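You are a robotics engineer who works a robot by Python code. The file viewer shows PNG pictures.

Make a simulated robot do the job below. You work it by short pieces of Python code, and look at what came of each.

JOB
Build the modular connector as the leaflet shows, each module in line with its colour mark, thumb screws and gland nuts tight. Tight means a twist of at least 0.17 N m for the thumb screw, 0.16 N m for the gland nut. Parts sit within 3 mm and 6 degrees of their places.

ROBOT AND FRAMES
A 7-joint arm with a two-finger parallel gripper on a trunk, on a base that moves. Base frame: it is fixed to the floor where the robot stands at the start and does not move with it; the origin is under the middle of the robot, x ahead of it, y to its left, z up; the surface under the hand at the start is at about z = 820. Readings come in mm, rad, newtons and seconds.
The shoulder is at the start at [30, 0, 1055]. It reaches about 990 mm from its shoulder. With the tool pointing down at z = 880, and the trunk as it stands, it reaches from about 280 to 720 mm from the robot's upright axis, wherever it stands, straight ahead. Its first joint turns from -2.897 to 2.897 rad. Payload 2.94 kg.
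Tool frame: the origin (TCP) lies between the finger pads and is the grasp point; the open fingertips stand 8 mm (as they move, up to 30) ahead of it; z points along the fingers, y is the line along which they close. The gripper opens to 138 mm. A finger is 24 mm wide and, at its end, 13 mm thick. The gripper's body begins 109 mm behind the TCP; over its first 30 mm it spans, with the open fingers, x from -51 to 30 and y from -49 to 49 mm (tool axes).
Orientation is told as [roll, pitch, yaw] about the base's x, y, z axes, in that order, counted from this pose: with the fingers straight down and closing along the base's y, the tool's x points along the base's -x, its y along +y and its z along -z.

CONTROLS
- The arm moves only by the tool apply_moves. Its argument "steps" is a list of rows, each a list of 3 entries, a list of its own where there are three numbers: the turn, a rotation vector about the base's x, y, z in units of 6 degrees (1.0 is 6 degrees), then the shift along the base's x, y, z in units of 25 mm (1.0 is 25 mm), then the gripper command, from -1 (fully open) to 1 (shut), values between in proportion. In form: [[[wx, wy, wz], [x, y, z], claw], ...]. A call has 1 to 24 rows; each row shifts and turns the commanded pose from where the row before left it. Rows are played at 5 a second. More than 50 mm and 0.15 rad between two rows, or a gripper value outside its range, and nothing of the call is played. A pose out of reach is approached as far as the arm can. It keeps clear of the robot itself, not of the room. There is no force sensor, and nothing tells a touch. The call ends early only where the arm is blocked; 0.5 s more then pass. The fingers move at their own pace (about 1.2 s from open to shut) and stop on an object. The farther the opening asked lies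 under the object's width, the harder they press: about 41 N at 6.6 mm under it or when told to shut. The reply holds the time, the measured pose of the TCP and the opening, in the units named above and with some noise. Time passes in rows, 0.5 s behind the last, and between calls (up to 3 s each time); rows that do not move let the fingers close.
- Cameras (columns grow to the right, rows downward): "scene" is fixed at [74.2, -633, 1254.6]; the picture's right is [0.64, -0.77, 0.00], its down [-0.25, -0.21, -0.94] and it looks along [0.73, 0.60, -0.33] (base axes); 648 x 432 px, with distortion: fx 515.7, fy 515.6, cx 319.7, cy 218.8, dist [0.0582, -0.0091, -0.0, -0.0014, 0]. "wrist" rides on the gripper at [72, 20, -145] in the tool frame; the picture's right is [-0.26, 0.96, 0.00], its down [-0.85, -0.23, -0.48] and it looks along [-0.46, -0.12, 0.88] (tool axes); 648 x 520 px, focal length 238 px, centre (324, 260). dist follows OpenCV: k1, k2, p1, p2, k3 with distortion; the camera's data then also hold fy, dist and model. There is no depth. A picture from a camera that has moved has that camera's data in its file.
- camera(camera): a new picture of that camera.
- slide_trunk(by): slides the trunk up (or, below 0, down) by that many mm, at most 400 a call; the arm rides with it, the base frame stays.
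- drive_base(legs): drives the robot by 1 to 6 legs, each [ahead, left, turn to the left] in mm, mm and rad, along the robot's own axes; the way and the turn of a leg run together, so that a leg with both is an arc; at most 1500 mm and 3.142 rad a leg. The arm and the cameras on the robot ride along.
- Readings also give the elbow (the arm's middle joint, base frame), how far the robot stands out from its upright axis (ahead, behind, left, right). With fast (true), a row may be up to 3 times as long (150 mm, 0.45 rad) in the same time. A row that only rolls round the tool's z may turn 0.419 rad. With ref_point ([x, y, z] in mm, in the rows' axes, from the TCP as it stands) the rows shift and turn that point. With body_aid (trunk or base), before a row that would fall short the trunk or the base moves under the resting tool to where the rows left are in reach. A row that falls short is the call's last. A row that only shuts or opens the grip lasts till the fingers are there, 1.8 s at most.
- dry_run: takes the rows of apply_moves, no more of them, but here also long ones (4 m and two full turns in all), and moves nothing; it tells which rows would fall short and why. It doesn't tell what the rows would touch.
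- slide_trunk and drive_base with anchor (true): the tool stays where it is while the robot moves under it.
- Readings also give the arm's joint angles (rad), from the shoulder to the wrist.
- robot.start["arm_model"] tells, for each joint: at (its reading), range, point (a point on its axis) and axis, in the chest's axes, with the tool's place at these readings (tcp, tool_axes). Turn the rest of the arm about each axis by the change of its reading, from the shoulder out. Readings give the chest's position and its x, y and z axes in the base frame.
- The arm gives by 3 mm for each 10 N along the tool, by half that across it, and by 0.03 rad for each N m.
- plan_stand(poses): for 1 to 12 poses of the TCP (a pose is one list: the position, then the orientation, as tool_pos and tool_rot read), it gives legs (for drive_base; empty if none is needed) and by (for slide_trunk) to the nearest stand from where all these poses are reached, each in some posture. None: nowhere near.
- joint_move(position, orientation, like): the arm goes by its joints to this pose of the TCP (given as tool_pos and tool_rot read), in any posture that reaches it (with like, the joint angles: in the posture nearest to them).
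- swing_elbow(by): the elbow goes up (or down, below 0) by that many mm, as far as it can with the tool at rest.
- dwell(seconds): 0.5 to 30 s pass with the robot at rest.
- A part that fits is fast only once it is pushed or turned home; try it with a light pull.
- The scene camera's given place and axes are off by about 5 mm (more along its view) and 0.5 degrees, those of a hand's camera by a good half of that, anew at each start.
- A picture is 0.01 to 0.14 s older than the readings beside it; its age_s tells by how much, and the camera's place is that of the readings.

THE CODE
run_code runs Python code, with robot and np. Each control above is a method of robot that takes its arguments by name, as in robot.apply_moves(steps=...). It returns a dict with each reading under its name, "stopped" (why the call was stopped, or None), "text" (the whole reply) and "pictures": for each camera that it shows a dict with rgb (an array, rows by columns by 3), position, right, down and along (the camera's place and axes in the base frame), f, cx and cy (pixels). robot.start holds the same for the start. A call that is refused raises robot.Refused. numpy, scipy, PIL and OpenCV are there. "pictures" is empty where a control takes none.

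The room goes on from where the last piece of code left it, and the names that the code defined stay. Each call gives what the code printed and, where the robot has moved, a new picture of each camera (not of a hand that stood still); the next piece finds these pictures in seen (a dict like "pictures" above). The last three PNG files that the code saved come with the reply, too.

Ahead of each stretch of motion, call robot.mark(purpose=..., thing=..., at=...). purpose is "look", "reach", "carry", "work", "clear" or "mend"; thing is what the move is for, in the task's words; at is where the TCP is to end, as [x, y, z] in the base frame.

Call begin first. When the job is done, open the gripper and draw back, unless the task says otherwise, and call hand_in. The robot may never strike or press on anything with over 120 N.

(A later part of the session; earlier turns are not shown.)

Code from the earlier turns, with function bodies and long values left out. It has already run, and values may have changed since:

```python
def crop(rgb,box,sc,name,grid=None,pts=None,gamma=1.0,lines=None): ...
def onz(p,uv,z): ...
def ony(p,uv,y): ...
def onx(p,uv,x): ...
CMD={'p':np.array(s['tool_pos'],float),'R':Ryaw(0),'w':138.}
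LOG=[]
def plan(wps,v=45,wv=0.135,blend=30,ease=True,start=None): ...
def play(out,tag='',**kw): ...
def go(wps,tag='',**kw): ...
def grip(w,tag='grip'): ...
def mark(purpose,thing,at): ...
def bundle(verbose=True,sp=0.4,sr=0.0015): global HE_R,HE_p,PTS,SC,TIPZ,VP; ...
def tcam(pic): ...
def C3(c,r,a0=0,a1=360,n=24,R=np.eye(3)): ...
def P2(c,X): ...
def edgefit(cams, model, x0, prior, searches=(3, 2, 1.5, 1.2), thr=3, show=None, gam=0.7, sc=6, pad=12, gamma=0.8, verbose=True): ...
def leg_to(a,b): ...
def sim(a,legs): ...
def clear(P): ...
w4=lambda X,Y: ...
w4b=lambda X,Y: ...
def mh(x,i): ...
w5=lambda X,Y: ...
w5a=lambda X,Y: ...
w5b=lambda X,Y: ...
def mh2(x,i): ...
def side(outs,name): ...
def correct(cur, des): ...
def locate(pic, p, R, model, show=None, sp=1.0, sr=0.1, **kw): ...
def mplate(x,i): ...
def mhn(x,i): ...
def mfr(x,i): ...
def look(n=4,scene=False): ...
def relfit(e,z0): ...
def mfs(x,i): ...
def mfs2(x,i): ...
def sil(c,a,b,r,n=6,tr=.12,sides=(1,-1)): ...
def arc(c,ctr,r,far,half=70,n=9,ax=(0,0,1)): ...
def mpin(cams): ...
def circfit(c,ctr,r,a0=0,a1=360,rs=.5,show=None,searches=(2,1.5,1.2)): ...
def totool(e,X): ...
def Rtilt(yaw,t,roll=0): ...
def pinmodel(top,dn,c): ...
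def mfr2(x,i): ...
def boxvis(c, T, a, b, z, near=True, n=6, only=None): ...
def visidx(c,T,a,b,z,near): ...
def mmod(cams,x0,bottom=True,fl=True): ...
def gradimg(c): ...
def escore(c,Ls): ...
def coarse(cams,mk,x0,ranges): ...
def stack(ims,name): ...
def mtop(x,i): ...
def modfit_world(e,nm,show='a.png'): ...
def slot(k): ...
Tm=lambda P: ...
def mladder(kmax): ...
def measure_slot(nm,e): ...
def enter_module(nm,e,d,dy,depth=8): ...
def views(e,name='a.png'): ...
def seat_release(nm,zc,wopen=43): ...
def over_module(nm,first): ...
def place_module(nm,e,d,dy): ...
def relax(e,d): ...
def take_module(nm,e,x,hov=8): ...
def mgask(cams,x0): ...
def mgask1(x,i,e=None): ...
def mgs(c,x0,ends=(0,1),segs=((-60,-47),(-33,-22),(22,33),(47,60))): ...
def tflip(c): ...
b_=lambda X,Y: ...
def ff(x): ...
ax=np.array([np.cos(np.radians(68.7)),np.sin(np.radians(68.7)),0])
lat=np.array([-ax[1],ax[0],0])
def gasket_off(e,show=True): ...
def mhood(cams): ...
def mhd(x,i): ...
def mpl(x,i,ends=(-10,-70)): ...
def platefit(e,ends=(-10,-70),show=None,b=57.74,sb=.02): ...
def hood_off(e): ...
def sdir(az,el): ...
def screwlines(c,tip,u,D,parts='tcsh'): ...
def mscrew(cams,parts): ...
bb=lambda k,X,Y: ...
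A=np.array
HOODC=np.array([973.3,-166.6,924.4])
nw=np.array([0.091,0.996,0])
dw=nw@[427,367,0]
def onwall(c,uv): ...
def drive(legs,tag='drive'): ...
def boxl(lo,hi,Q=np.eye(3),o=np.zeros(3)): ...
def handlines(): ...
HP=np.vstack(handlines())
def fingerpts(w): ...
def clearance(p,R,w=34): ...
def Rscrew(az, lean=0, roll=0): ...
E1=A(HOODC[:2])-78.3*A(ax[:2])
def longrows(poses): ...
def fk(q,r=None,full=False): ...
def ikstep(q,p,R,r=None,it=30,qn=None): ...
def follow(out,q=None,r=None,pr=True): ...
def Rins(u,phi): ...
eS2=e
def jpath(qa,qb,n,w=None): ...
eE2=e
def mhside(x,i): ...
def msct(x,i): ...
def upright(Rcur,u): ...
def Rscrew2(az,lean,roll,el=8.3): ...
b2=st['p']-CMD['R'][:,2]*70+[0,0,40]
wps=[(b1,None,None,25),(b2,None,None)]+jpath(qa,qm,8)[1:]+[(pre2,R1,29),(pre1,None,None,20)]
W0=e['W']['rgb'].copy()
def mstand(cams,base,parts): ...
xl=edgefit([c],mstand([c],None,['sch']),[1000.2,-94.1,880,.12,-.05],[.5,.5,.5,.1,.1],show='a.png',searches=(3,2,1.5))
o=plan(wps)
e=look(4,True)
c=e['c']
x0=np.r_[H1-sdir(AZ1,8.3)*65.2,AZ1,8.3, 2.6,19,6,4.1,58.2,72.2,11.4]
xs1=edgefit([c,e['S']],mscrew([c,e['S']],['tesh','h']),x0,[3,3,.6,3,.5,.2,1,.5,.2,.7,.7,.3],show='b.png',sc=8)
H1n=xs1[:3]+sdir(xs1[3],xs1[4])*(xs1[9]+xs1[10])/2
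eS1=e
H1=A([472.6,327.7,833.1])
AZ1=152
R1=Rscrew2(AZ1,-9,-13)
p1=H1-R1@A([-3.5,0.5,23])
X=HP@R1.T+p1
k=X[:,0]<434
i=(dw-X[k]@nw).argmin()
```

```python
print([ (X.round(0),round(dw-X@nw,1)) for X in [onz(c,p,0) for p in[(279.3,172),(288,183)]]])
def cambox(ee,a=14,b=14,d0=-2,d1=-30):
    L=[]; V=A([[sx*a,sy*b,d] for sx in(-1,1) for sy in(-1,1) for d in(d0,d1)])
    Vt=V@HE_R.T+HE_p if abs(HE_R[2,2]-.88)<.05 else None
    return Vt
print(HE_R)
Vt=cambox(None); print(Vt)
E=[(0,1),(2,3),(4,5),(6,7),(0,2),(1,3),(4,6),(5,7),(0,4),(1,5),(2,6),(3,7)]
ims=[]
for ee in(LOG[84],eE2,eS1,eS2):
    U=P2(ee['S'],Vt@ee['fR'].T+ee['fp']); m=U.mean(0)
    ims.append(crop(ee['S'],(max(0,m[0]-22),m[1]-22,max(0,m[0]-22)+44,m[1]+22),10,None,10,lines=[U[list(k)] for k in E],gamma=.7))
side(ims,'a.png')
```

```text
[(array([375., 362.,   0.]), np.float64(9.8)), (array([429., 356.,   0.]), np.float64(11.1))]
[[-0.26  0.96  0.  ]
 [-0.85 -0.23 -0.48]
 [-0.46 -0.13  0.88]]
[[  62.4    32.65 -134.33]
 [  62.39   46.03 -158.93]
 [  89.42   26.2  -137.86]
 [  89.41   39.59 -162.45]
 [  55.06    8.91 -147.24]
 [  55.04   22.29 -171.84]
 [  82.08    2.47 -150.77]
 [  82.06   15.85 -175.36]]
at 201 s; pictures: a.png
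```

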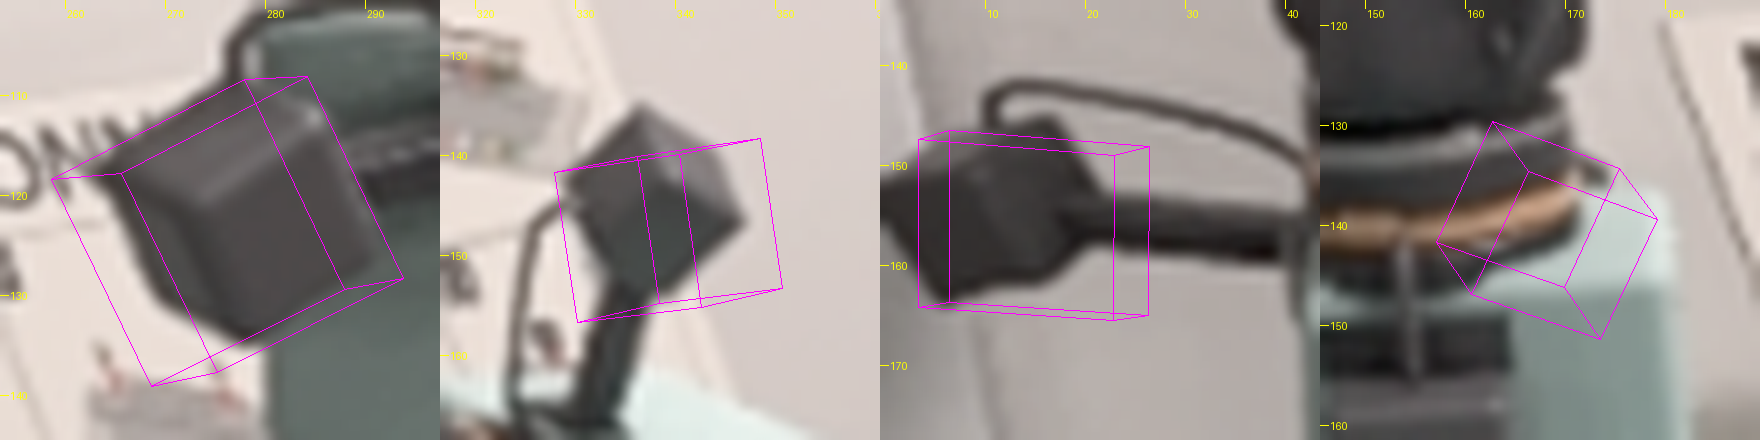

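```python
V=A([[sx*14,sy*13,d] for sx in(-1,1) for sy in(-1,1) for d in(-5,-28)]); Vt=V@HE_R+HE_p
ims=[]
for ee in(LOG[84],eE2,eS1):
    U=P2(ee['S'],Vt@ee['fR'].T+ee['fp']); m=U.mean(0)
    ims.append(crop(ee['S'],(max(0,m[0]-22),m[1]-22,max(0,m[0]-22)+44,m[1]+22),10,None,10,lines=[U[list(k)] for k in E],gamma=.7))
side(ims,'a.png')
X=Vt@R1.T+p1; print(X.round(0),(dw-11-X@nw).round(1))
```

```text
[[ 399.  332. 1005.]
 [ 392.  334. 1027.]
 [ 416.  313. 1012.]
 [ 409.  315. 1034.]
 [ 419.  351. 1010.]
 [ 412.  353. 1031.]
 [ 436.  333. 1017.]
 [ 428.  335. 1039.]] [26.4 25.2 43.4 42.2  5.3  4.1 22.3 21.1]
at 201 s; pictures: a.png
```

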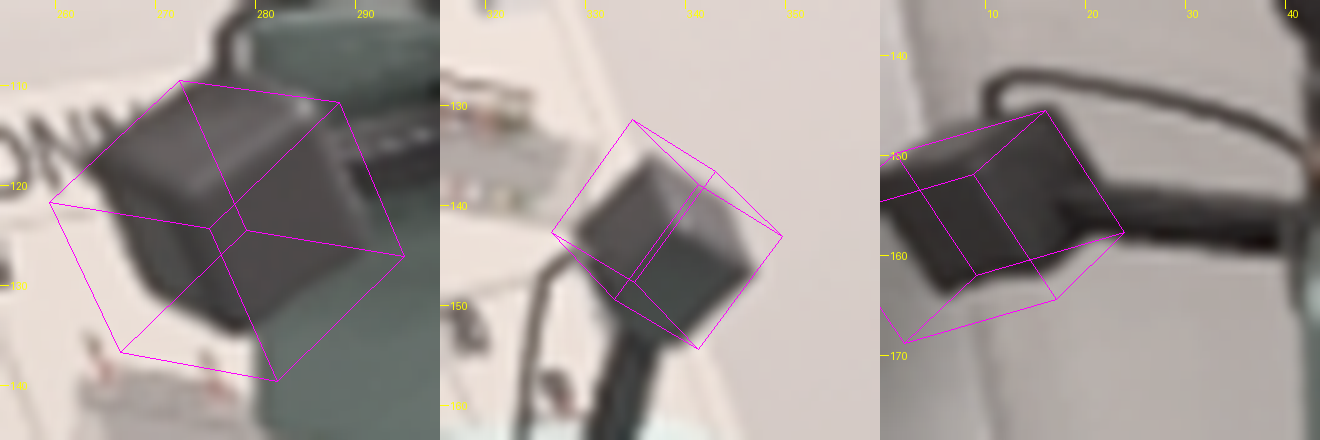

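```python
pc,Rc=correct((e['fp'],e['fR']),(p1,R1))
e=go([(pc-R1[:,2]*17,Rc,None,12)],'near s1'); e=look(4,True); c=e['c']
def headfit(e,H,az,el=8.3,show='b.png'):
    c=e['c']; x0=np.r_[H-sdir(az,el)*65.2,az,el]
    def m(x,i):
        u=sdir(x[3],x[4]); P=lambda h:x[:3]+u*h
        return sil(c,P(59),P(71),11.4,6)+sil(c,P(27),P(50),4.2,8)+[arc(c,P(72.2),11.4,True,55,11,ax=u),arc(c,P(72.2),11.4,False,55,11,ax=u),arc(c,P(58.2),11.4,False,55,9,ax=u)]
    x=edgefit([c],m,x0,[2,2,.3,2,.3],show=show,searches=(2,1.5,1.2)); return x[:3]+sdir(x[3],x[4])*65.2,x[3]
Hh,az=headfit(e,H1,AZ1); print(Hh,az,totool(e,Hh),e['fR'].T@sdir(az,8.3))
crop(c,(280,180,420,320),7,'a.png',10,gamma=.8)
```

```text
[97] near s1 t=201.8 pos=[473.5 319.6 873.7] rpy=[ 13.2   9.1 -27.3] w=29.1 err=[ 1.7 -0.4  2.8] rerr(mrad)=[ 0. -4. -0.] q=[-0.27  0.79  0.28  1.75  0.08  0.46  1.13] 
   fused [472.81 319.61 873.09] [ 13.14   9.09 -27.31] f-err [ 1.1 -0.4  2.2]
fit [530.12 298.   823.72 151.79   8.55] sd [0.19 0.22 0.29 0.24 0.29] rms px 0.18
[473.3  328.48 833.41] 151.78804184660274 [-2.68 -1.14 40.55] [1.   0.01 0.02]
at 202 s; pictures: scene, wrist, b.png, a.png
```

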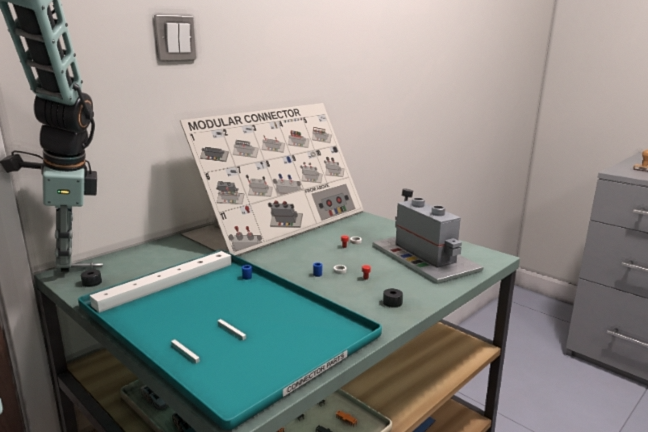

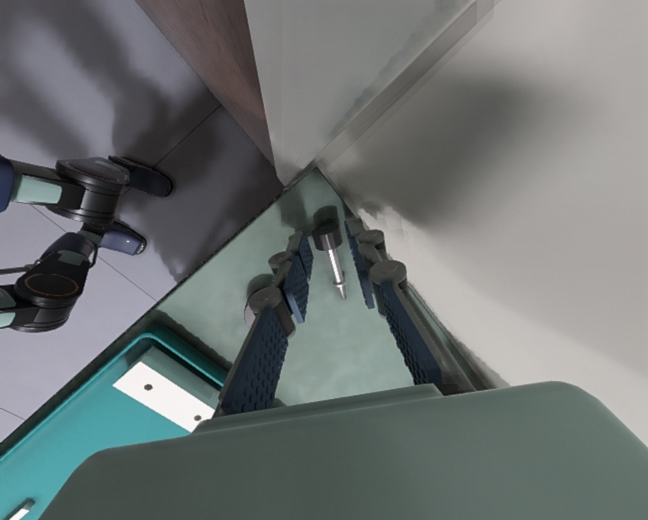

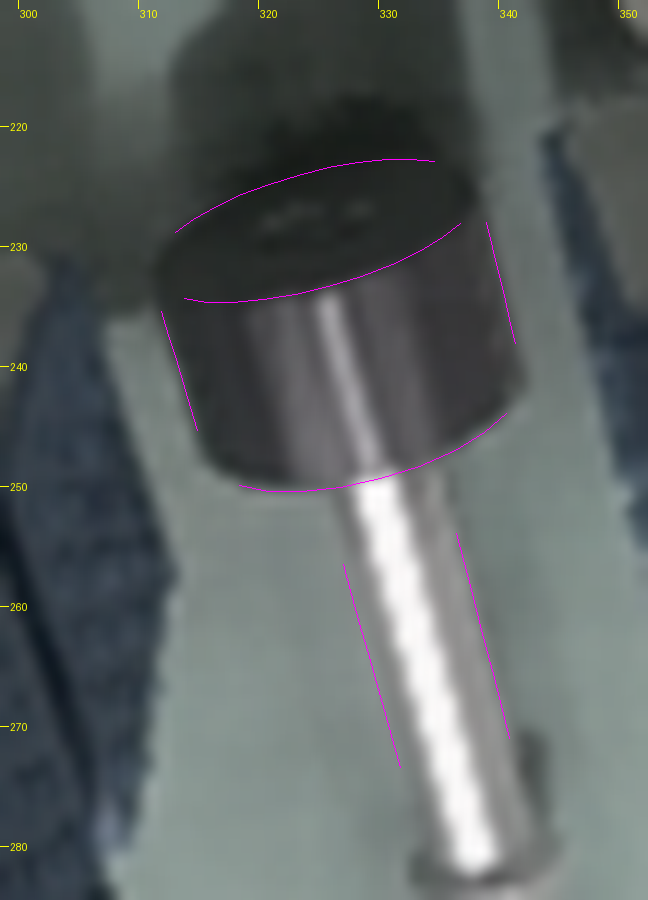

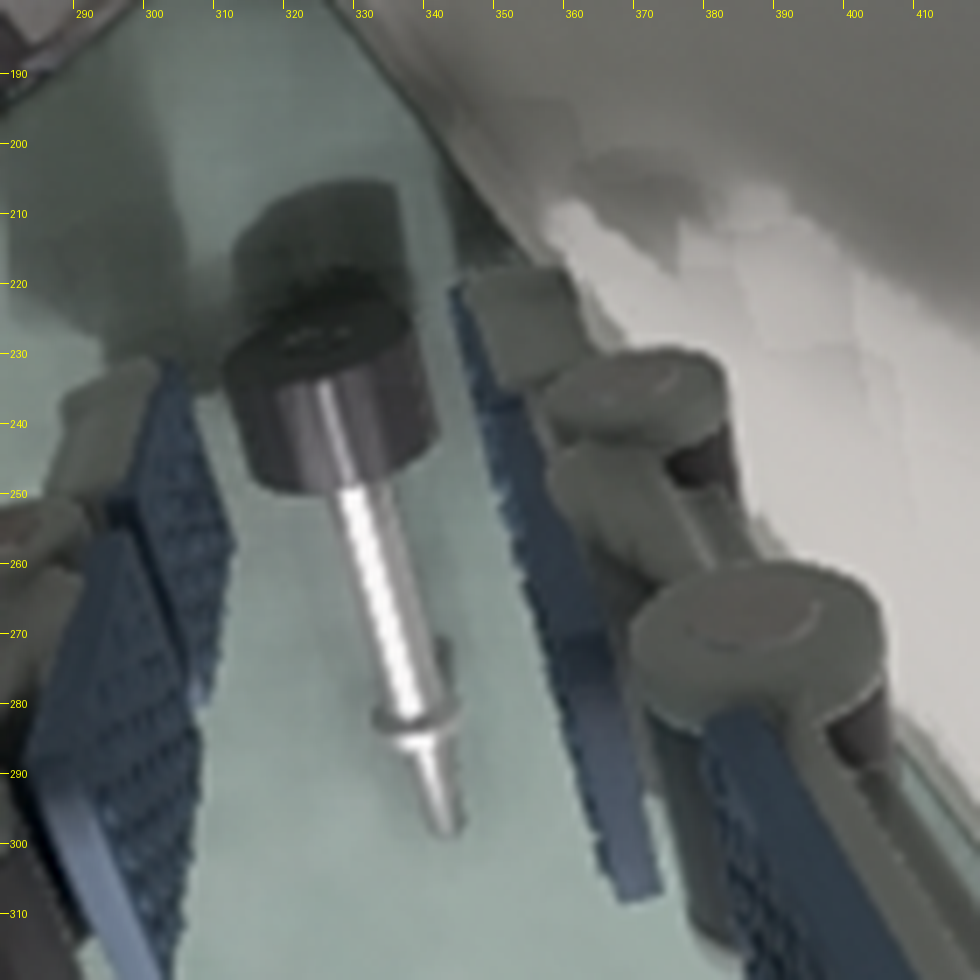

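```python
pd=Hh-e['fR']@A([-3.3,0.7,23]); pc=CMD['p']+(pd-e['fp']); print(pc-CMD['p'],clearance(pd,e['fR'],29))
z_=e['fR'][:,2]
e=go([(pc-z_*12,None,None,8),(pc,None,None,7)],'at s1'); e=look(4,True); c=e['c']
Hh,az=headfit(e,Hh,az); print(Hh,az,totool(e,Hh),e['fR'].T@sdir(az,8.3))
crop(c,(280,180,420,320),7,'a.png',10,gamma=.7)
```

```text
[ -2.     3.5  -17.19] [  1.   5. 185.  -2.]
[98] at s1 t=203.0 pos=[470.1 322.8 855.4] rpy=[ 13.2   9.1 -27.3] w=29.1 err=[ 0.3 -0.7  1.7] rerr(mrad)=[ 0. -5.  1.] q=[-0.29  0.83  0.27  1.74  0.08  0.43  1.13] 
   fused [469.71 322.19 855.28] [ 13.19   9.02 -27.3 ] f-err [-0.  -1.3  1.6]
fit [529.09 297.61 824.08 151.7    8.68] sd [0.19 0.21 0.3  0.24 0.28] rms px 0.24
[472.34 328.16 833.91] 151.7036605892413 [-2.95  1.52 22.1 ] [1.   0.01 0.02]
at 203 s; pictures: scene, wrist, b.png, a.png
```

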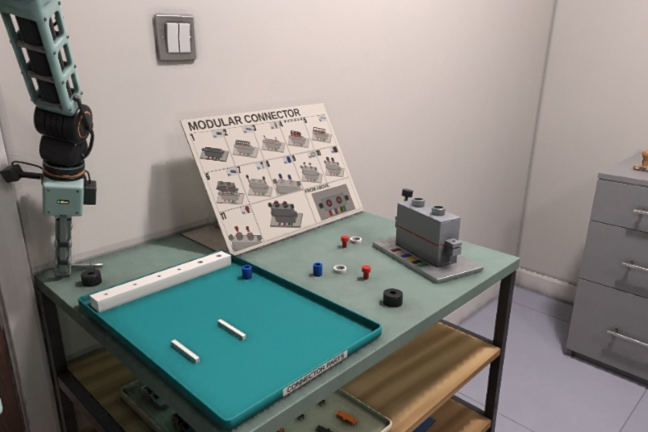

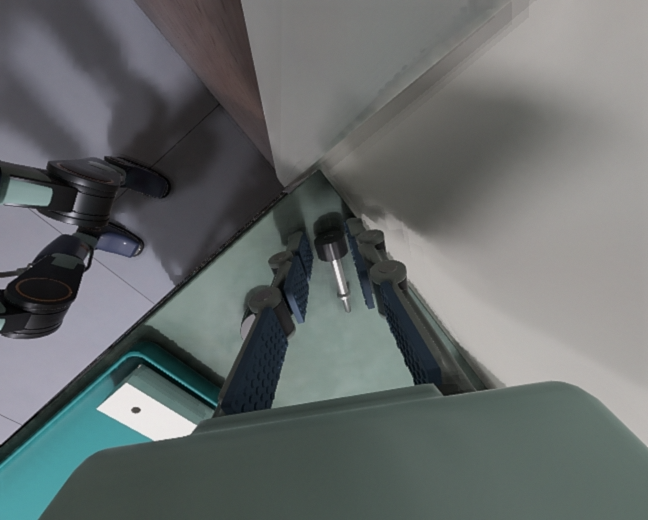

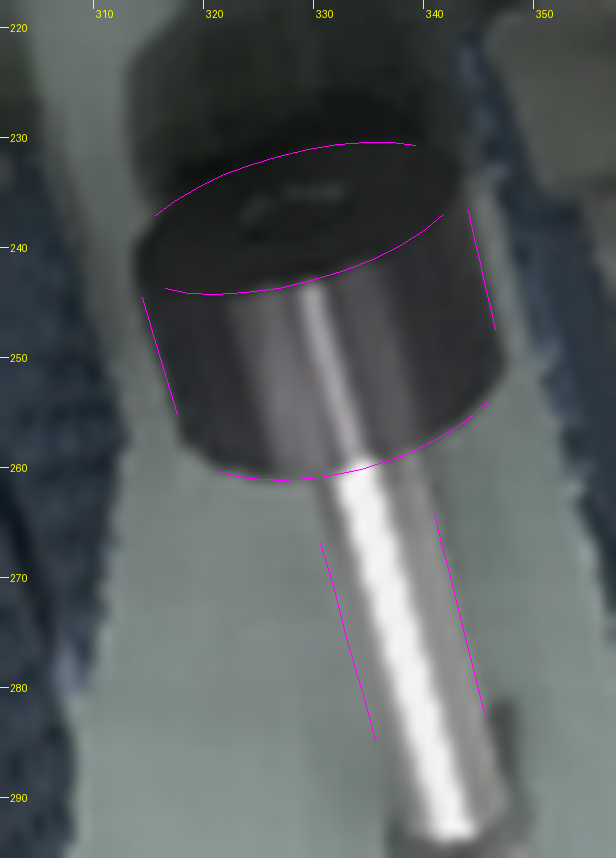

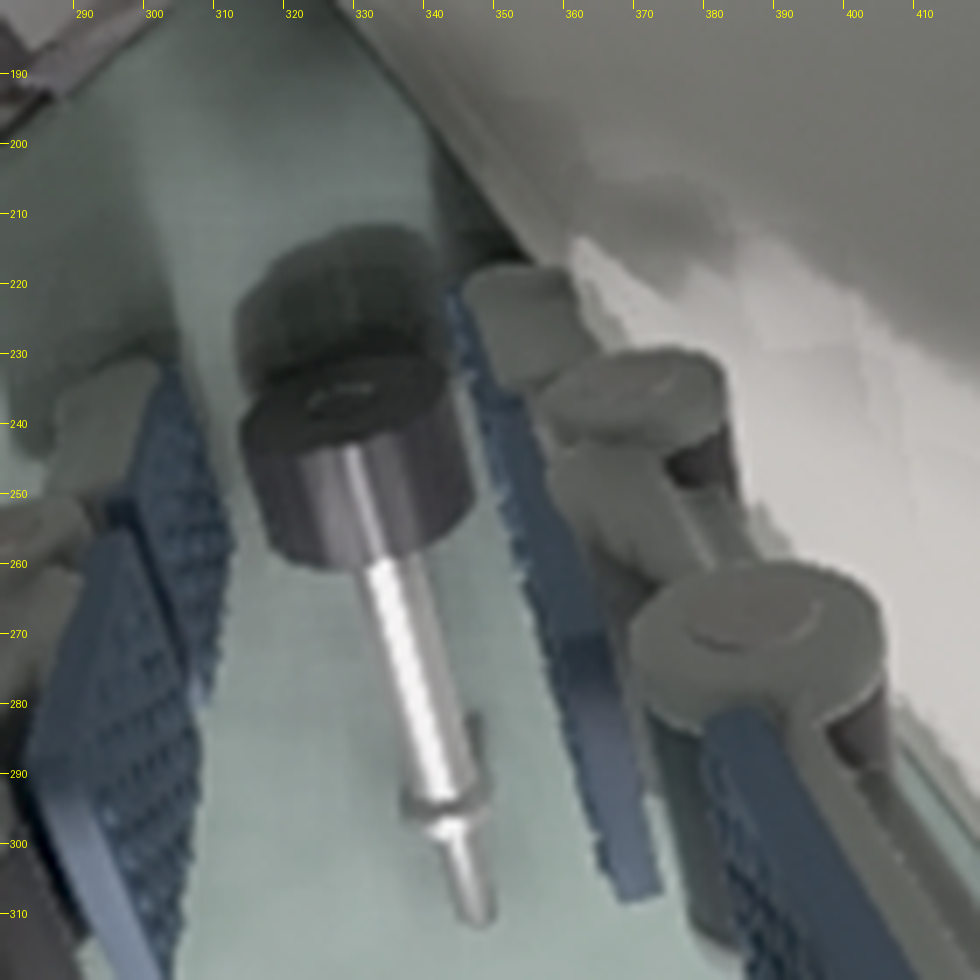

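```python
eS1b=e
e=grip(12,'grip s1'); e=look(4,True); c=e['c']
ct=tcam(e['W'])
def msct2(x,i):
    u=A([1,x[3],x[4]]);u/=np.linalg.norm(u); tip=x[:3]-u*65.2; P=lambda h:tip+u*h
    return sil(ct,P(27),P(50),4.2,8)+[arc(ct,P(72.2),11.4,True,50,11,ax=u),arc(ct,P(72.2),11.4,False,55,11,ax=u),arc(ct,P(58.2),11.4,False,50,9,ax=u),arc(ct,P(18),6,False,70,7,ax=u)]
xt=edgefit([ct],msct2,[-3,0,22.3,0,.02],[.7,.5,.7,.03,.015],show='b.png',sc=6,searches=(2,1.5,1.2))
HT=xt[:3].copy(); UT=A([1,xt[3],xt[4]]);UT/=np.linalg.norm(UT); TT=HT-UT*65.2; print(HT,UT,TT)
q0=A(e['r']['joint angles'])
for phi in(-24,-12,-3,8,18):
    Ri=Rins(UT,phi); pi_=A([E1[0],E1[1],945])-Ri@HT
    for qs in([0,1.3,-0.2,1.2,.9,-.85,2.6],[0,1.3,-0.7,1.2,1.3,-.85,2.6],[.3,1.2,-.1,1.2,2.4,.9,.5]):
        q,er=ikstep(qs,pi_,Ri,it=200); print(phi,q.round(2),round(er,4))
```

```text
[99] grip s1 t=203.8 pos=[470.  322.8 855.4] rpy=[ 13.2   8.9 -27.3] w=23.5 err=[ 0.2 -0.7  1.7] rerr(mrad)=[-0. -7. -1.] q=[-0.29  0.83  0.27  1.74  0.08  0.43  1.13] 
   fused [469.65 322.16 855.3 ] [ 13.22   8.94 -27.33] f-err [-0.1 -1.3  1.6]
fit [-3.66  0.   22.37  0.    0.  ] sd [0.22 0.14 0.42 0.   0.  ] rms px 0.19
[-3.66  0.   22.37] [1. 0. 0.] [-68.86  -0.18  22.18]
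-24 [ 0.21  1.31 -0.14  1.27  0.5  -1.01  3.  ] 0.0001
-24 [ 0.21  1.31 -0.14  1.27  0.5  -1.01  3.  ] 0.0001
-24 [ 0.92  1.74  1.19  1.27  2.86  1.12 -1.11] 0.0001
-12 [ 0.49  1.29  0.14  1.34  0.01 -1.06  3.  ] 0.0001
-12 [ 0.49  1.29  0.14  1.34  0.01 -1.06  3.  ] 0.0001
-12 [ 0.88  1.47  0.77  1.34  2.86  1.   -0.64] 0.0001
-3 [ 0.7   1.32  0.33  1.32 -0.36 -0.99  3.  ] 0.0001
-3 [ 0.7   1.32  0.33  1.32 -0.36 -0.99  3.  ] 0.0001
-3 [ 0.59  1.3   0.16  1.32  2.86  1.03 -0.01] 0.0001
8 [ 1.    1.48  0.73  1.23 -0.92 -0.75  3.  ] 0.0001
8 [ 1.    1.48  0.73  1.23 -0.92 -0.75  3.  ] 0.0001
8 [ 0.52  1.33 -0.09  1.23  2.65  1.08  0.34] 0.0
18 [ 1.1   1.62  0.94  1.07 -1.57 -0.59  3.  ] 0.3643
18 [ 1.1   1.62  0.94  1.07 -1.57 -0.59  3.  ] 0.3643
18 [ 0.57  1.39 -0.14  1.07  2.4   1.13  0.55] 0.0001
at 204 s; pictures: scene, wrist, b.png
```

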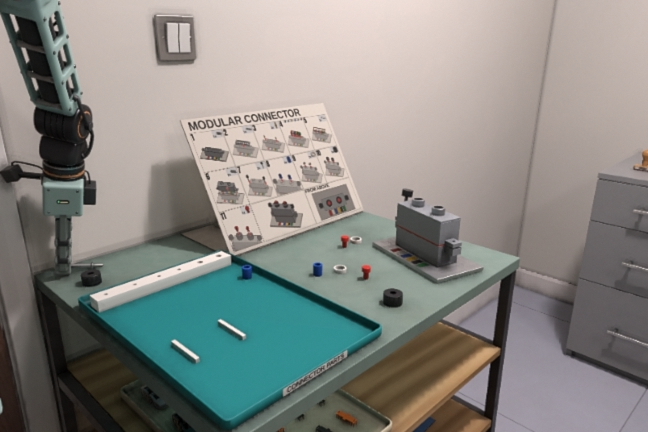

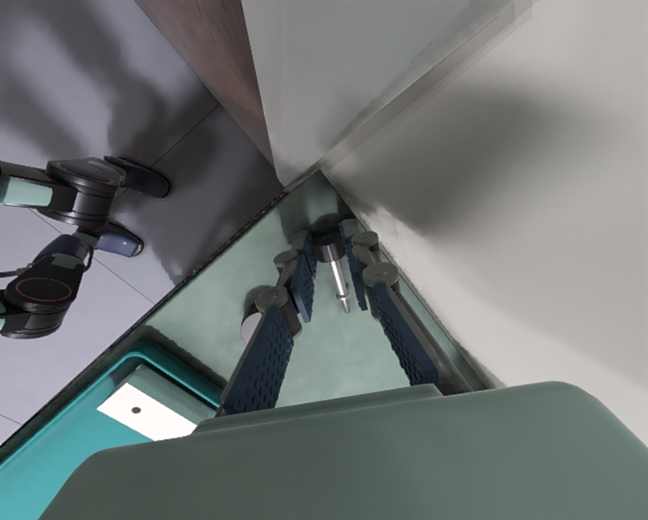

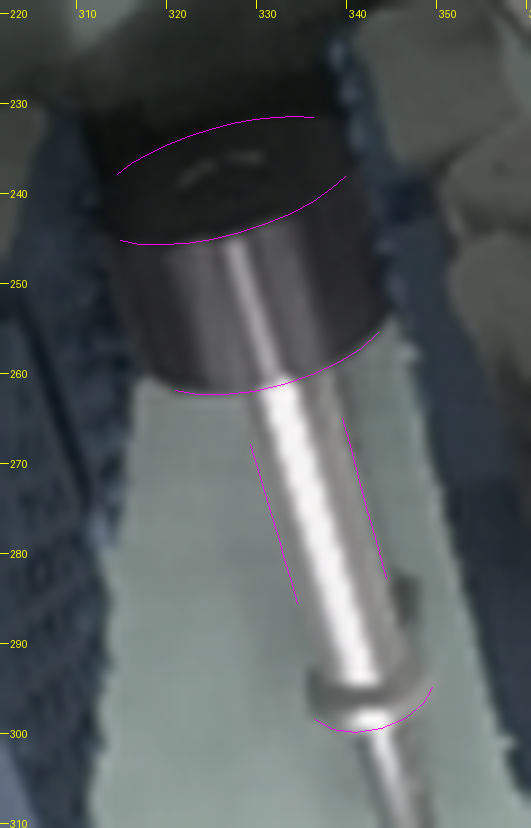

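```python
PHI=12
Ri=Rins(UT,PHI); pi_=A([E1[0]-.8,E1[1],950.5])-Ri@HT
pg=pi_+[0,0,13]-1.5*ax; pm=pg+[-40,-28,18]
qb,er=ikstep([.54,1.3,-.1,1.25,2.55,1.1,.43],pm,Ri,it=200); print(qb,er)
l1=CMD['p']-CMD['R'][:,2]*40+[0,-6,0]; via=A([520,190,955.])
oa=plan([(l1,None,None),(via,None,None)]); qa=follow(oa,q0,pr=False)[-1,:7]; print(qa)
J=jpath(qa,qb,10)
wps=[(l1,None,None,30),(via,None,None)]+J[1:]+[(pg,Ri,None,20)]
o=plan(wps); print(len(o))
for p,R,w in o: print(p.round(0),R[:,2].round(2),clearance(p,R,23),(p+R@TT).round(0))
Q=follow(o,q0)
print(robot.dry_run(steps=longrows(o[1::2]+[o[-1],(pi_+[0,0,-14],Ri,12)]))['text'])
```

```text
[ 0.59  1.21 -0.14  1.38  2.49  1.19  0.43] 6.421723121055341e-05
[0.08 0.57 0.36 1.87 0.12 0.64 0.87]
30
[470. 320. 862.] [-0.04  0.27 -0.96] [  7.   8. 184.   5.] [530. 294. 830.]
[472. 307. 885.] [-0.04  0.27 -0.96] [ 20.  21. 179.  28.] [532. 282. 852.]
[483. 279. 907.] [-0.04  0.27 -0.96] [ 46.  47. 169.  50.] [542. 254. 874.]
[498. 243. 926.] [-0.04  0.27 -0.96] [ 81.  92. 155.  70.] [557. 218. 894.]
[513. 209. 945.] [-0.04  0.28 -0.96] [114. 999. 150.  88.] [572. 183. 912.]
[525. 190. 953.] [-0.05  0.3  -0.95] [132. 999. 148.  96.] [581. 162. 917.]
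[534. 186. 951.] [-0.08  0.36 -0.93] [134. 999. 143.  93.] [585. 155. 910.]
[543. 184. 948.] [-0.1   0.42 -0.9 ] [135. 999. 139.  90.] [588. 150. 903.]
[552. 181. 945.] [-0.11  0.48 -0.87] [137. 999. 131.  88.] [591. 146. 895.]
[564. 178. 944.] [-0.11  0.54 -0.83] [138. 999. 118.  87.] [596. 143. 890.]
[581. 175. 944.] [-0.09  0.6  -0.79] [141. 999. 102.  88.] [607. 140. 886.]
[600. 169. 945.] [-0.05  0.66 -0.75] [145. 999.  85.  90.] [621. 136. 884.]
[623. 161. 947.] [ 0.    0.72 -0.7 ] [152. 999.  68.  93.] [638. 130. 883.]
[648. 151. 949.] [ 0.07  0.76 -0.64] [162. 999.  46.  97.] [658. 123. 883.]
[674. 136. 952.] [ 0.14  0.8  -0.59] [177. 999.  35. 101.] [680. 112. 884.]
[702. 117. 955.] [ 0.23  0.81 -0.53] [190. 999.  49. 106.] [705.  98. 886.]
[730.  94. 959.] [ 0.32  0.82 -0.48] [208. 999.  62. 111.] [732.  79. 888.]
[758.  67. 962.] [ 0.42  0.81 -0.42] [231. 999.  83. 116.] [759.  56. 890.]
[785.  34. 965.] [ 0.52  0.78 -0.36] [259. 999. 109. 121.] [787.  28. 893.]
[809.  -1. 968.] [ 0.61  0.73 -0.31] [292. 999. 138. 126.] [812.  -4. 896.]
[830. -40. 971.] [ 0.7   0.67 -0.25] [328. 999. 170. 127.] [835. -39. 899.]
[848. -80. 974.] [ 0.77  0.6  -0.2 ] [367. 999. 205. 124.] [855. -77. 902.]
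[ 861. -121.  977.] [ 0.84  0.53 -0.16] [409. 999. 242. 121.] [ 871. -117.  905.]
[ 871. -164.  979.] [ 0.89  0.44 -0.11] [451. 999. 280. 118.] [ 885. -158.  908.]
[ 877. -207.  982.] [ 0.93  0.35 -0.06] [496. 999. 320. 116.] [ 894. -202.  911.]
[ 880. -249.  984.] [ 0.97  0.26 -0.02] [539. 999. 360. 114.] [ 901. -244.  914.]
[ 889. -266.  981.] [0.98 0.21 0.  ] [556. 999. 374. 109.] [ 911. -262.  913.]
[ 904. -258.  975.] [0.98 0.21 0.  ] [547. 999. 363. 102.] [ 926. -253.  906.]
[ 917. -249.  969.] [0.98 0.21 0.  ] [536. 999. 351.  96.] [ 939. -244.  900.]
[ 922. -246.  967.] [0.98 0.21 0.  ] [533. 999. 347.  94.] [ 944. -241.  898.]
[[-0.27  0.81  0.28  1.75  0.08  0.45  1.13  0.  ]
 [-0.24  0.76  0.29  1.78  0.08  0.48  1.11  0.  ]
 [-0.16  0.69  0.31  1.82  0.09  0.52  1.06  0.  ]
 [-0.06  0.64  0.34  1.85  0.1   0.56  0.99  0.  ]
 [ 0.04  0.6   0.36  1.86  0.11  0.61  0.91  0.  ]
 [ 0.11  0.6   0.38  1.85  0.16  0.65  0.88  0.  ]
 [ 0.17  0.63  0.39  1.83  0.23  0.67  0.88  0.  ]
 [ 0.23  0.67  0.41  1.8   0.31  0.68  0.89  0.  ]
 [ 0.28  0.71  0.43  1.78  0.38  0.7   0.9   0.  ]
 [ 0.34  0.75  0.45  1.76  0.45  0.7   0.91  0.  ]
 [ 0.39  0.79  0.47  1.74  0.52  0.71  0.91  0.  ]
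 [ 0.45  0.83  0.49  1.71  0.59  0.7   0.91  0.  ]
 [ 0.51  0.87  0.52  1.69  0.67  0.69  0.9   0.  ]
 [ 0.58  0.91  0.55  1.67  0.74  0.68  0.89  0.  ]
 [ 0.64  0.96  0.59  1.64  0.81  0.66  0.87  0.  ]
 [ 0.7   1.01  0.62  1.62  0.89  0.63  0.84  0.  ]
 [ 0.77  1.06  0.67  1.59  0.96  0.6   0.8   0.  ]
 [ 0.84  1.12  0.71  1.57  1.04  0.57  0.75  0.  ]
 [ 0.91  1.18  0.77  1.55  1.12  0.53  0.68  0.  ]
 [ 0.98  1.24  0.83  1.52  1.2   0.49  0.6   0.  ]
 [ 1.05  1.31  0.89  1.5   1.28  0.45  0.5   0.  ]
 [ 1.12  1.38  0.95  1.48  1.36  0.42  0.39  0.  ]
 [ 1.18  1.45  1.02  1.46  1.45  0.39  0.25  0.  ]
 [ 1.24  1.53  1.09  1.44  1.55  0.37  0.1   0.  ]
 [ 1.29  1.59  1.14  1.42  1.66  0.37 -0.05  0.  ]
 [ 1.32  1.64  1.17  1.39  1.76  0.39 -0.18  0.  ]
 [ 1.31  1.66  1.18  1.35  1.81  0.41 -0.23  0.  ]
 [ 1.26  1.68  1.18  1.29  1.8   0.42 -0.22  0.  ]
 [ 1.21  1.7   1.19  1.24  1.79  0.42 -0.21  0.  ]
 [ 1.2   1.7   1.19  1.22  1.79  0.42 -0.2   0.  ]]
every row is in reach
at 204 s; pictures: scene, wrist
```

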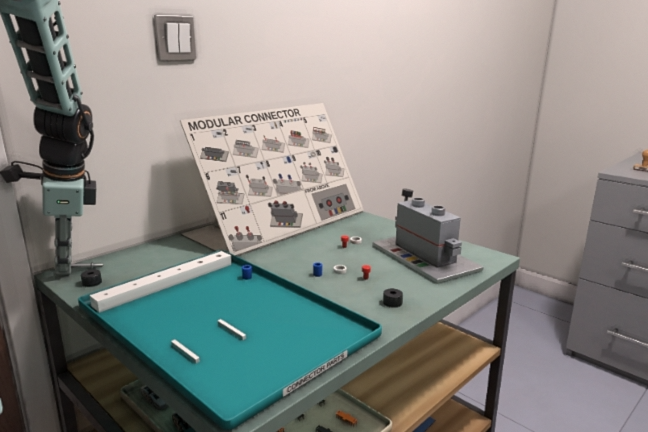

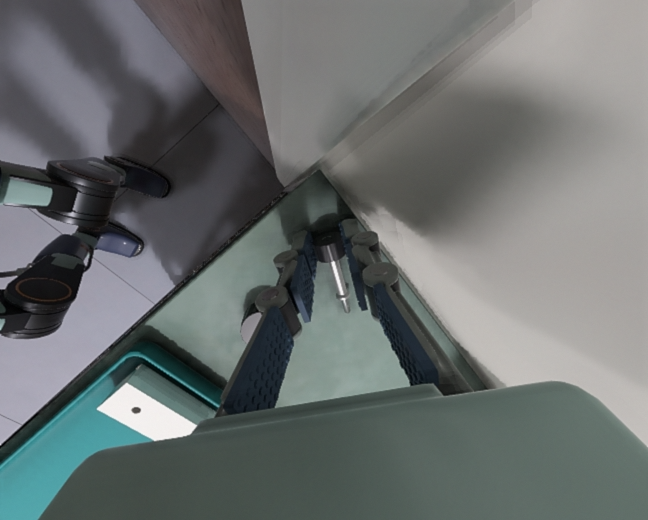

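```python
Js=[(via+(pm-via)*(k+1)/10,J[k][1],None) for k in range(10)]
wps=[(l1,None,None,30),(via,None,None)]+Js[1:]+[(pg,Ri,None,20)]
o=plan(wps); print(len(o),A([clearance(p,R,23) for p,R,w in o[3:]]).min(0))
Q=follow(o,q0,pr=False); print(Q[::4].round(2),Q[:,7].max())
t=robot.dry_run(steps=longrows(o[1::2]+[o[-1],(pi_+[0,0,-14],Ri,12)]))['text']; print(t)
def hoodrel(X): d=A(X)-HOODC; return A([d@ax,d@lat,d[2]])
print(A([hoodrel(p+R@TT) for p,R,w in o[-10:]]).round(0))
assert 'every row' in t
mark('carry','thumb screw',pi_+[0,0,-12])
e=play(o[:12],'s1 out'); e=play(o[12:],'s1 over E1'); e=look(4,True)
c=e['c']; tipw=e['fp']+e['fR']@TT; print('tip',tipw,'axis',e['fR']@UT)
U=P2(c,A([tipw,[E1[0],E1[1],884.8]])); print(U)
side([crop(c,(290,220,400,360),7,None,10,pts=U,gamma=.8),crop(e['S'],(385,160,485,260),9,None,10)],'a.png')
```

```text
29 [ 82.  92. 119.  70.]
[[-0.27  0.81  0.28  1.75  0.08  0.45  1.13  0.  ]
 [ 0.04  0.6   0.36  1.86  0.11  0.61  0.91  0.  ]
 [ 0.4   0.7   0.4   1.73  0.36  0.82  0.81  0.  ]
 [ 0.68  0.86  0.41  1.56  0.6   0.97  0.82  0.  ]
 [ 0.92  1.02  0.46  1.47  0.89  0.96  0.82  0.  ]
 [ 1.12  1.18  0.62  1.47  1.26  0.77  0.63  0.  ]
 [ 1.24  1.43  0.88  1.4   1.86  0.61  0.01  0.  ]
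 [ 1.1   1.54  0.91  1.22  1.96  0.61 -0.08  0.  ]] 8.570949464340831e-05
every row is in reach
[[ -49.  185.  -20.]
 [ -61.  158.  -18.]
 [ -73.  131.  -16.]
 [ -85.  102.  -14.]
 [ -99.   73.  -12.]
 [-112.   44.  -10.]
 [-112.   24.  -12.]
 [ -98.   13.  -18.]
 [ -85.    4.  -24.]
 [ -80.    1.  -26.]]
[100] s1 out t=206.7 pos=[637.   41.6 966.9] rpy=[ 13.1  40.1 -66.6] w=23.5 err=[ 2.9 -2.1  2.4] rerr(mrad)=[-1. -3. -4.] q=[0.61 0.82 0.39 1.59 0.55 0.95 0.81] 
[101] s1 over E1 t=210.5 pos=[ 921.1 -246.4  969.6] rpy=[  27.8   89.6 -140.1] w=23.5 err=[-0.5 -0.8  2.5] rerr(mrad)=[-3.  9.  1.] q=[ 1.08  1.5   0.86  1.23  2.    0.62 -0.06] 
   fused [ 921.96 -246.04  969.32] [  30.1    89.59 -137.87] f-err [ 0.3 -0.4  2.2]
tip [ 943.26 -241.57  900.33] axis [0.01 0.   1.  ]
[[347.2  311.16]
 [348.85 322.62]]
at 210 s; pictures: scene, wrist, a.png
```

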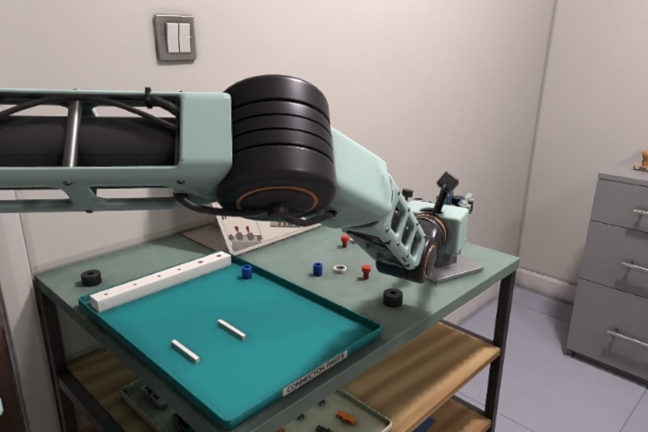

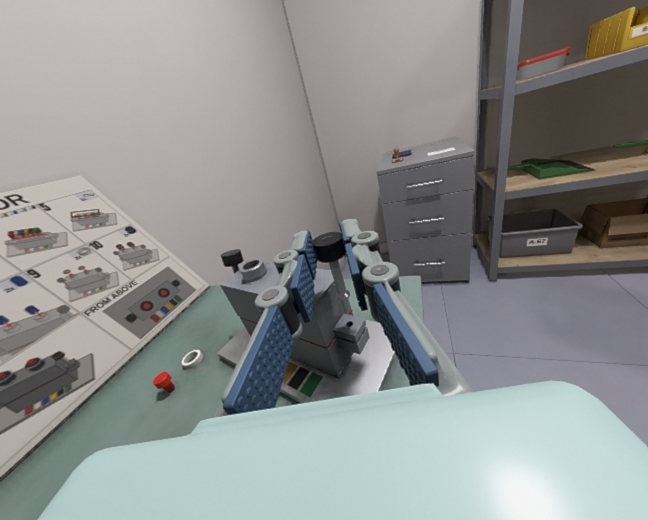

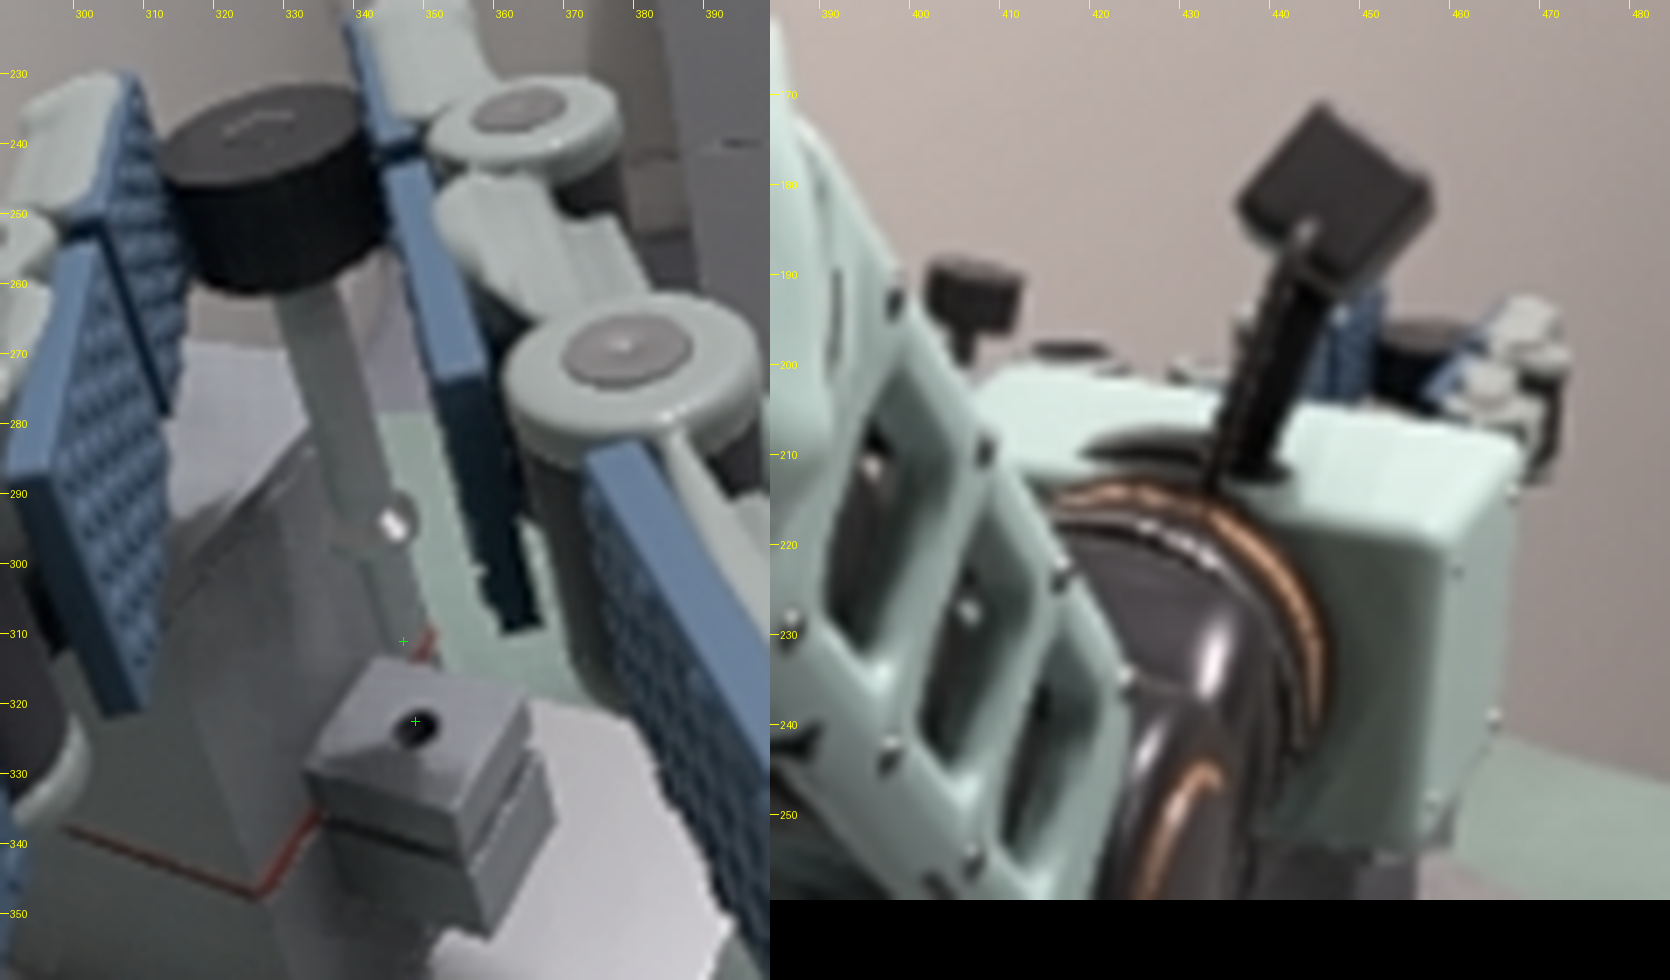

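```python
eE1=e
def holefit(c,ctr,r=3.0,show=None):
    x=edgefit([c],lambda x,i:[C3([x[0],x[1],ctr[2]],x[2],n=16)],[ctr[0],ctr[1],r],[3,3,.3],searches=(2,1.5,1.2),show=show)
    return A([x[0],x[1],ctr[2]])
h=holefit(c,onz(c,(349,323.6),884.2),show='b.png'); print(h)
Rd=upright(e['fR'],UT); pd=h+[0,0,3.5]-Rd@TT
pc,Rc=correct((e['fp'],e['fR']),(pd,Rd)); print(pc-CMD['p'])
e=go([(pc,Rc,None,7)],'s1 at E1'); e=look(4,True); c=e['c']
tipw=e['fp']+e['fR']@TT; print('tip',tipw,'axis',e['fR']@UT)
crop(c,(325,280,380,340),14,'a.png',10,pts=P2(c,A([tipw,[tipw[0],tipw[1],884]])),gamma=.8)
```

```text
fit [ 944.12 -239.57    2.9 ] sd [0.14 0.11 0.09] rms px 0.12
[ 944.12 -239.57  884.2 ]
[  0.27   1.81 -12.83]
[102] s1 at E1 t=211.6 pos=[ 922.6 -246.4  956.8] rpy=[-154.4   90.    37.6] w=23.5 err=[ 0.7 -2.6  2.5] rerr(mrad)=[-0. 11. -0.] q=[ 1.07  1.53  0.86  1.2   1.98  0.64 -0.05] 
   fused [ 922.52 -245.82  956.23] [-154.74   89.93   37.26] f-err [ 0.6 -2.   2. ]
tip [ 944.26 -240.98  887.39] axis [ 0. -0.  1.]
at 212 s; pictures: scene, wrist, b.png, a.png
```

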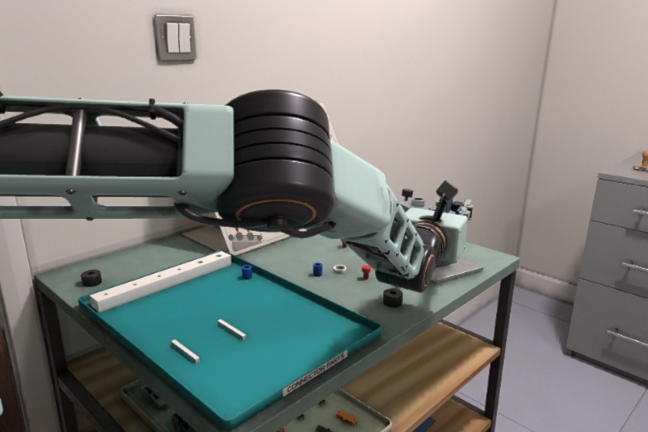

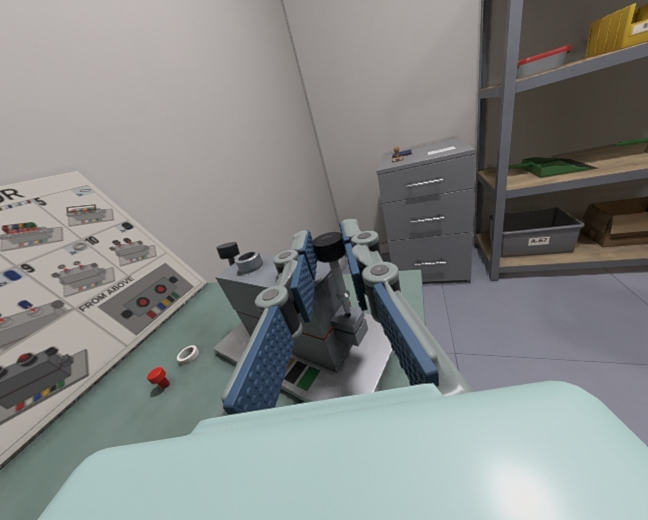

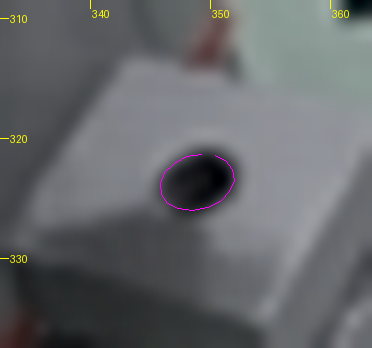

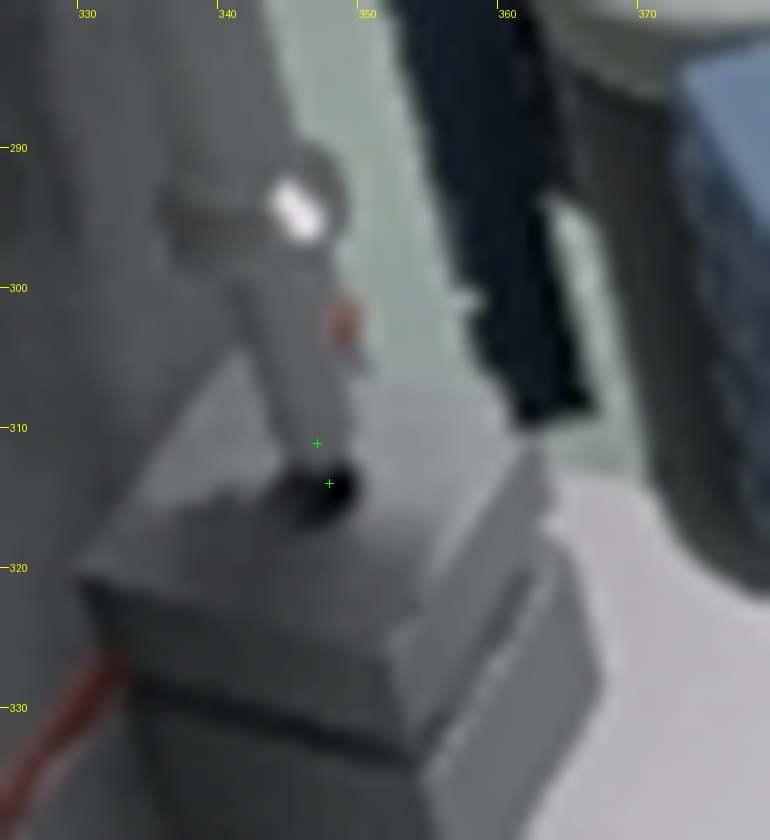

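```python
p_=CMD['p'].copy(); d=A([-.3,1.5,0])
e=go([(p_+d+[0,0,-1.5],None,None,3),(p_+d+[0,0,-10.5],None,None,4)],'s1 in 8'); e=look(4,True); c=e['c']
tipw=e['fp']+e['fR']@TT; print('tip',tipw,'axis',e['fR']@UT)
side([crop(c,(305,225,380,340),9,None,10,gamma=.8),crop(eE1['c'],(305,225,380,340),9,None,10,gamma=.8)],'a.png')
```

```text
[103] s1 in 8 t=212.8 pos=[ 921.6 -243.5  947.1] rpy=[-170.2   90.    21.7] w=23.5 err=[ 0.  -1.2  3.3] rerr(mrad)=[-0. 11. -1.] q=[ 1.06  1.55  0.85  1.18  1.97  0.65 -0.05] 
   fused [ 922.19 -242.88  946.97] [-101.24   89.97   90.73] f-err [ 0.6 -0.6  3.2]
tip [ 943.86 -238.07  878.11] axis [ 0. -0.  1.]
at 213 s; pictures: scene, wrist, a.png
```

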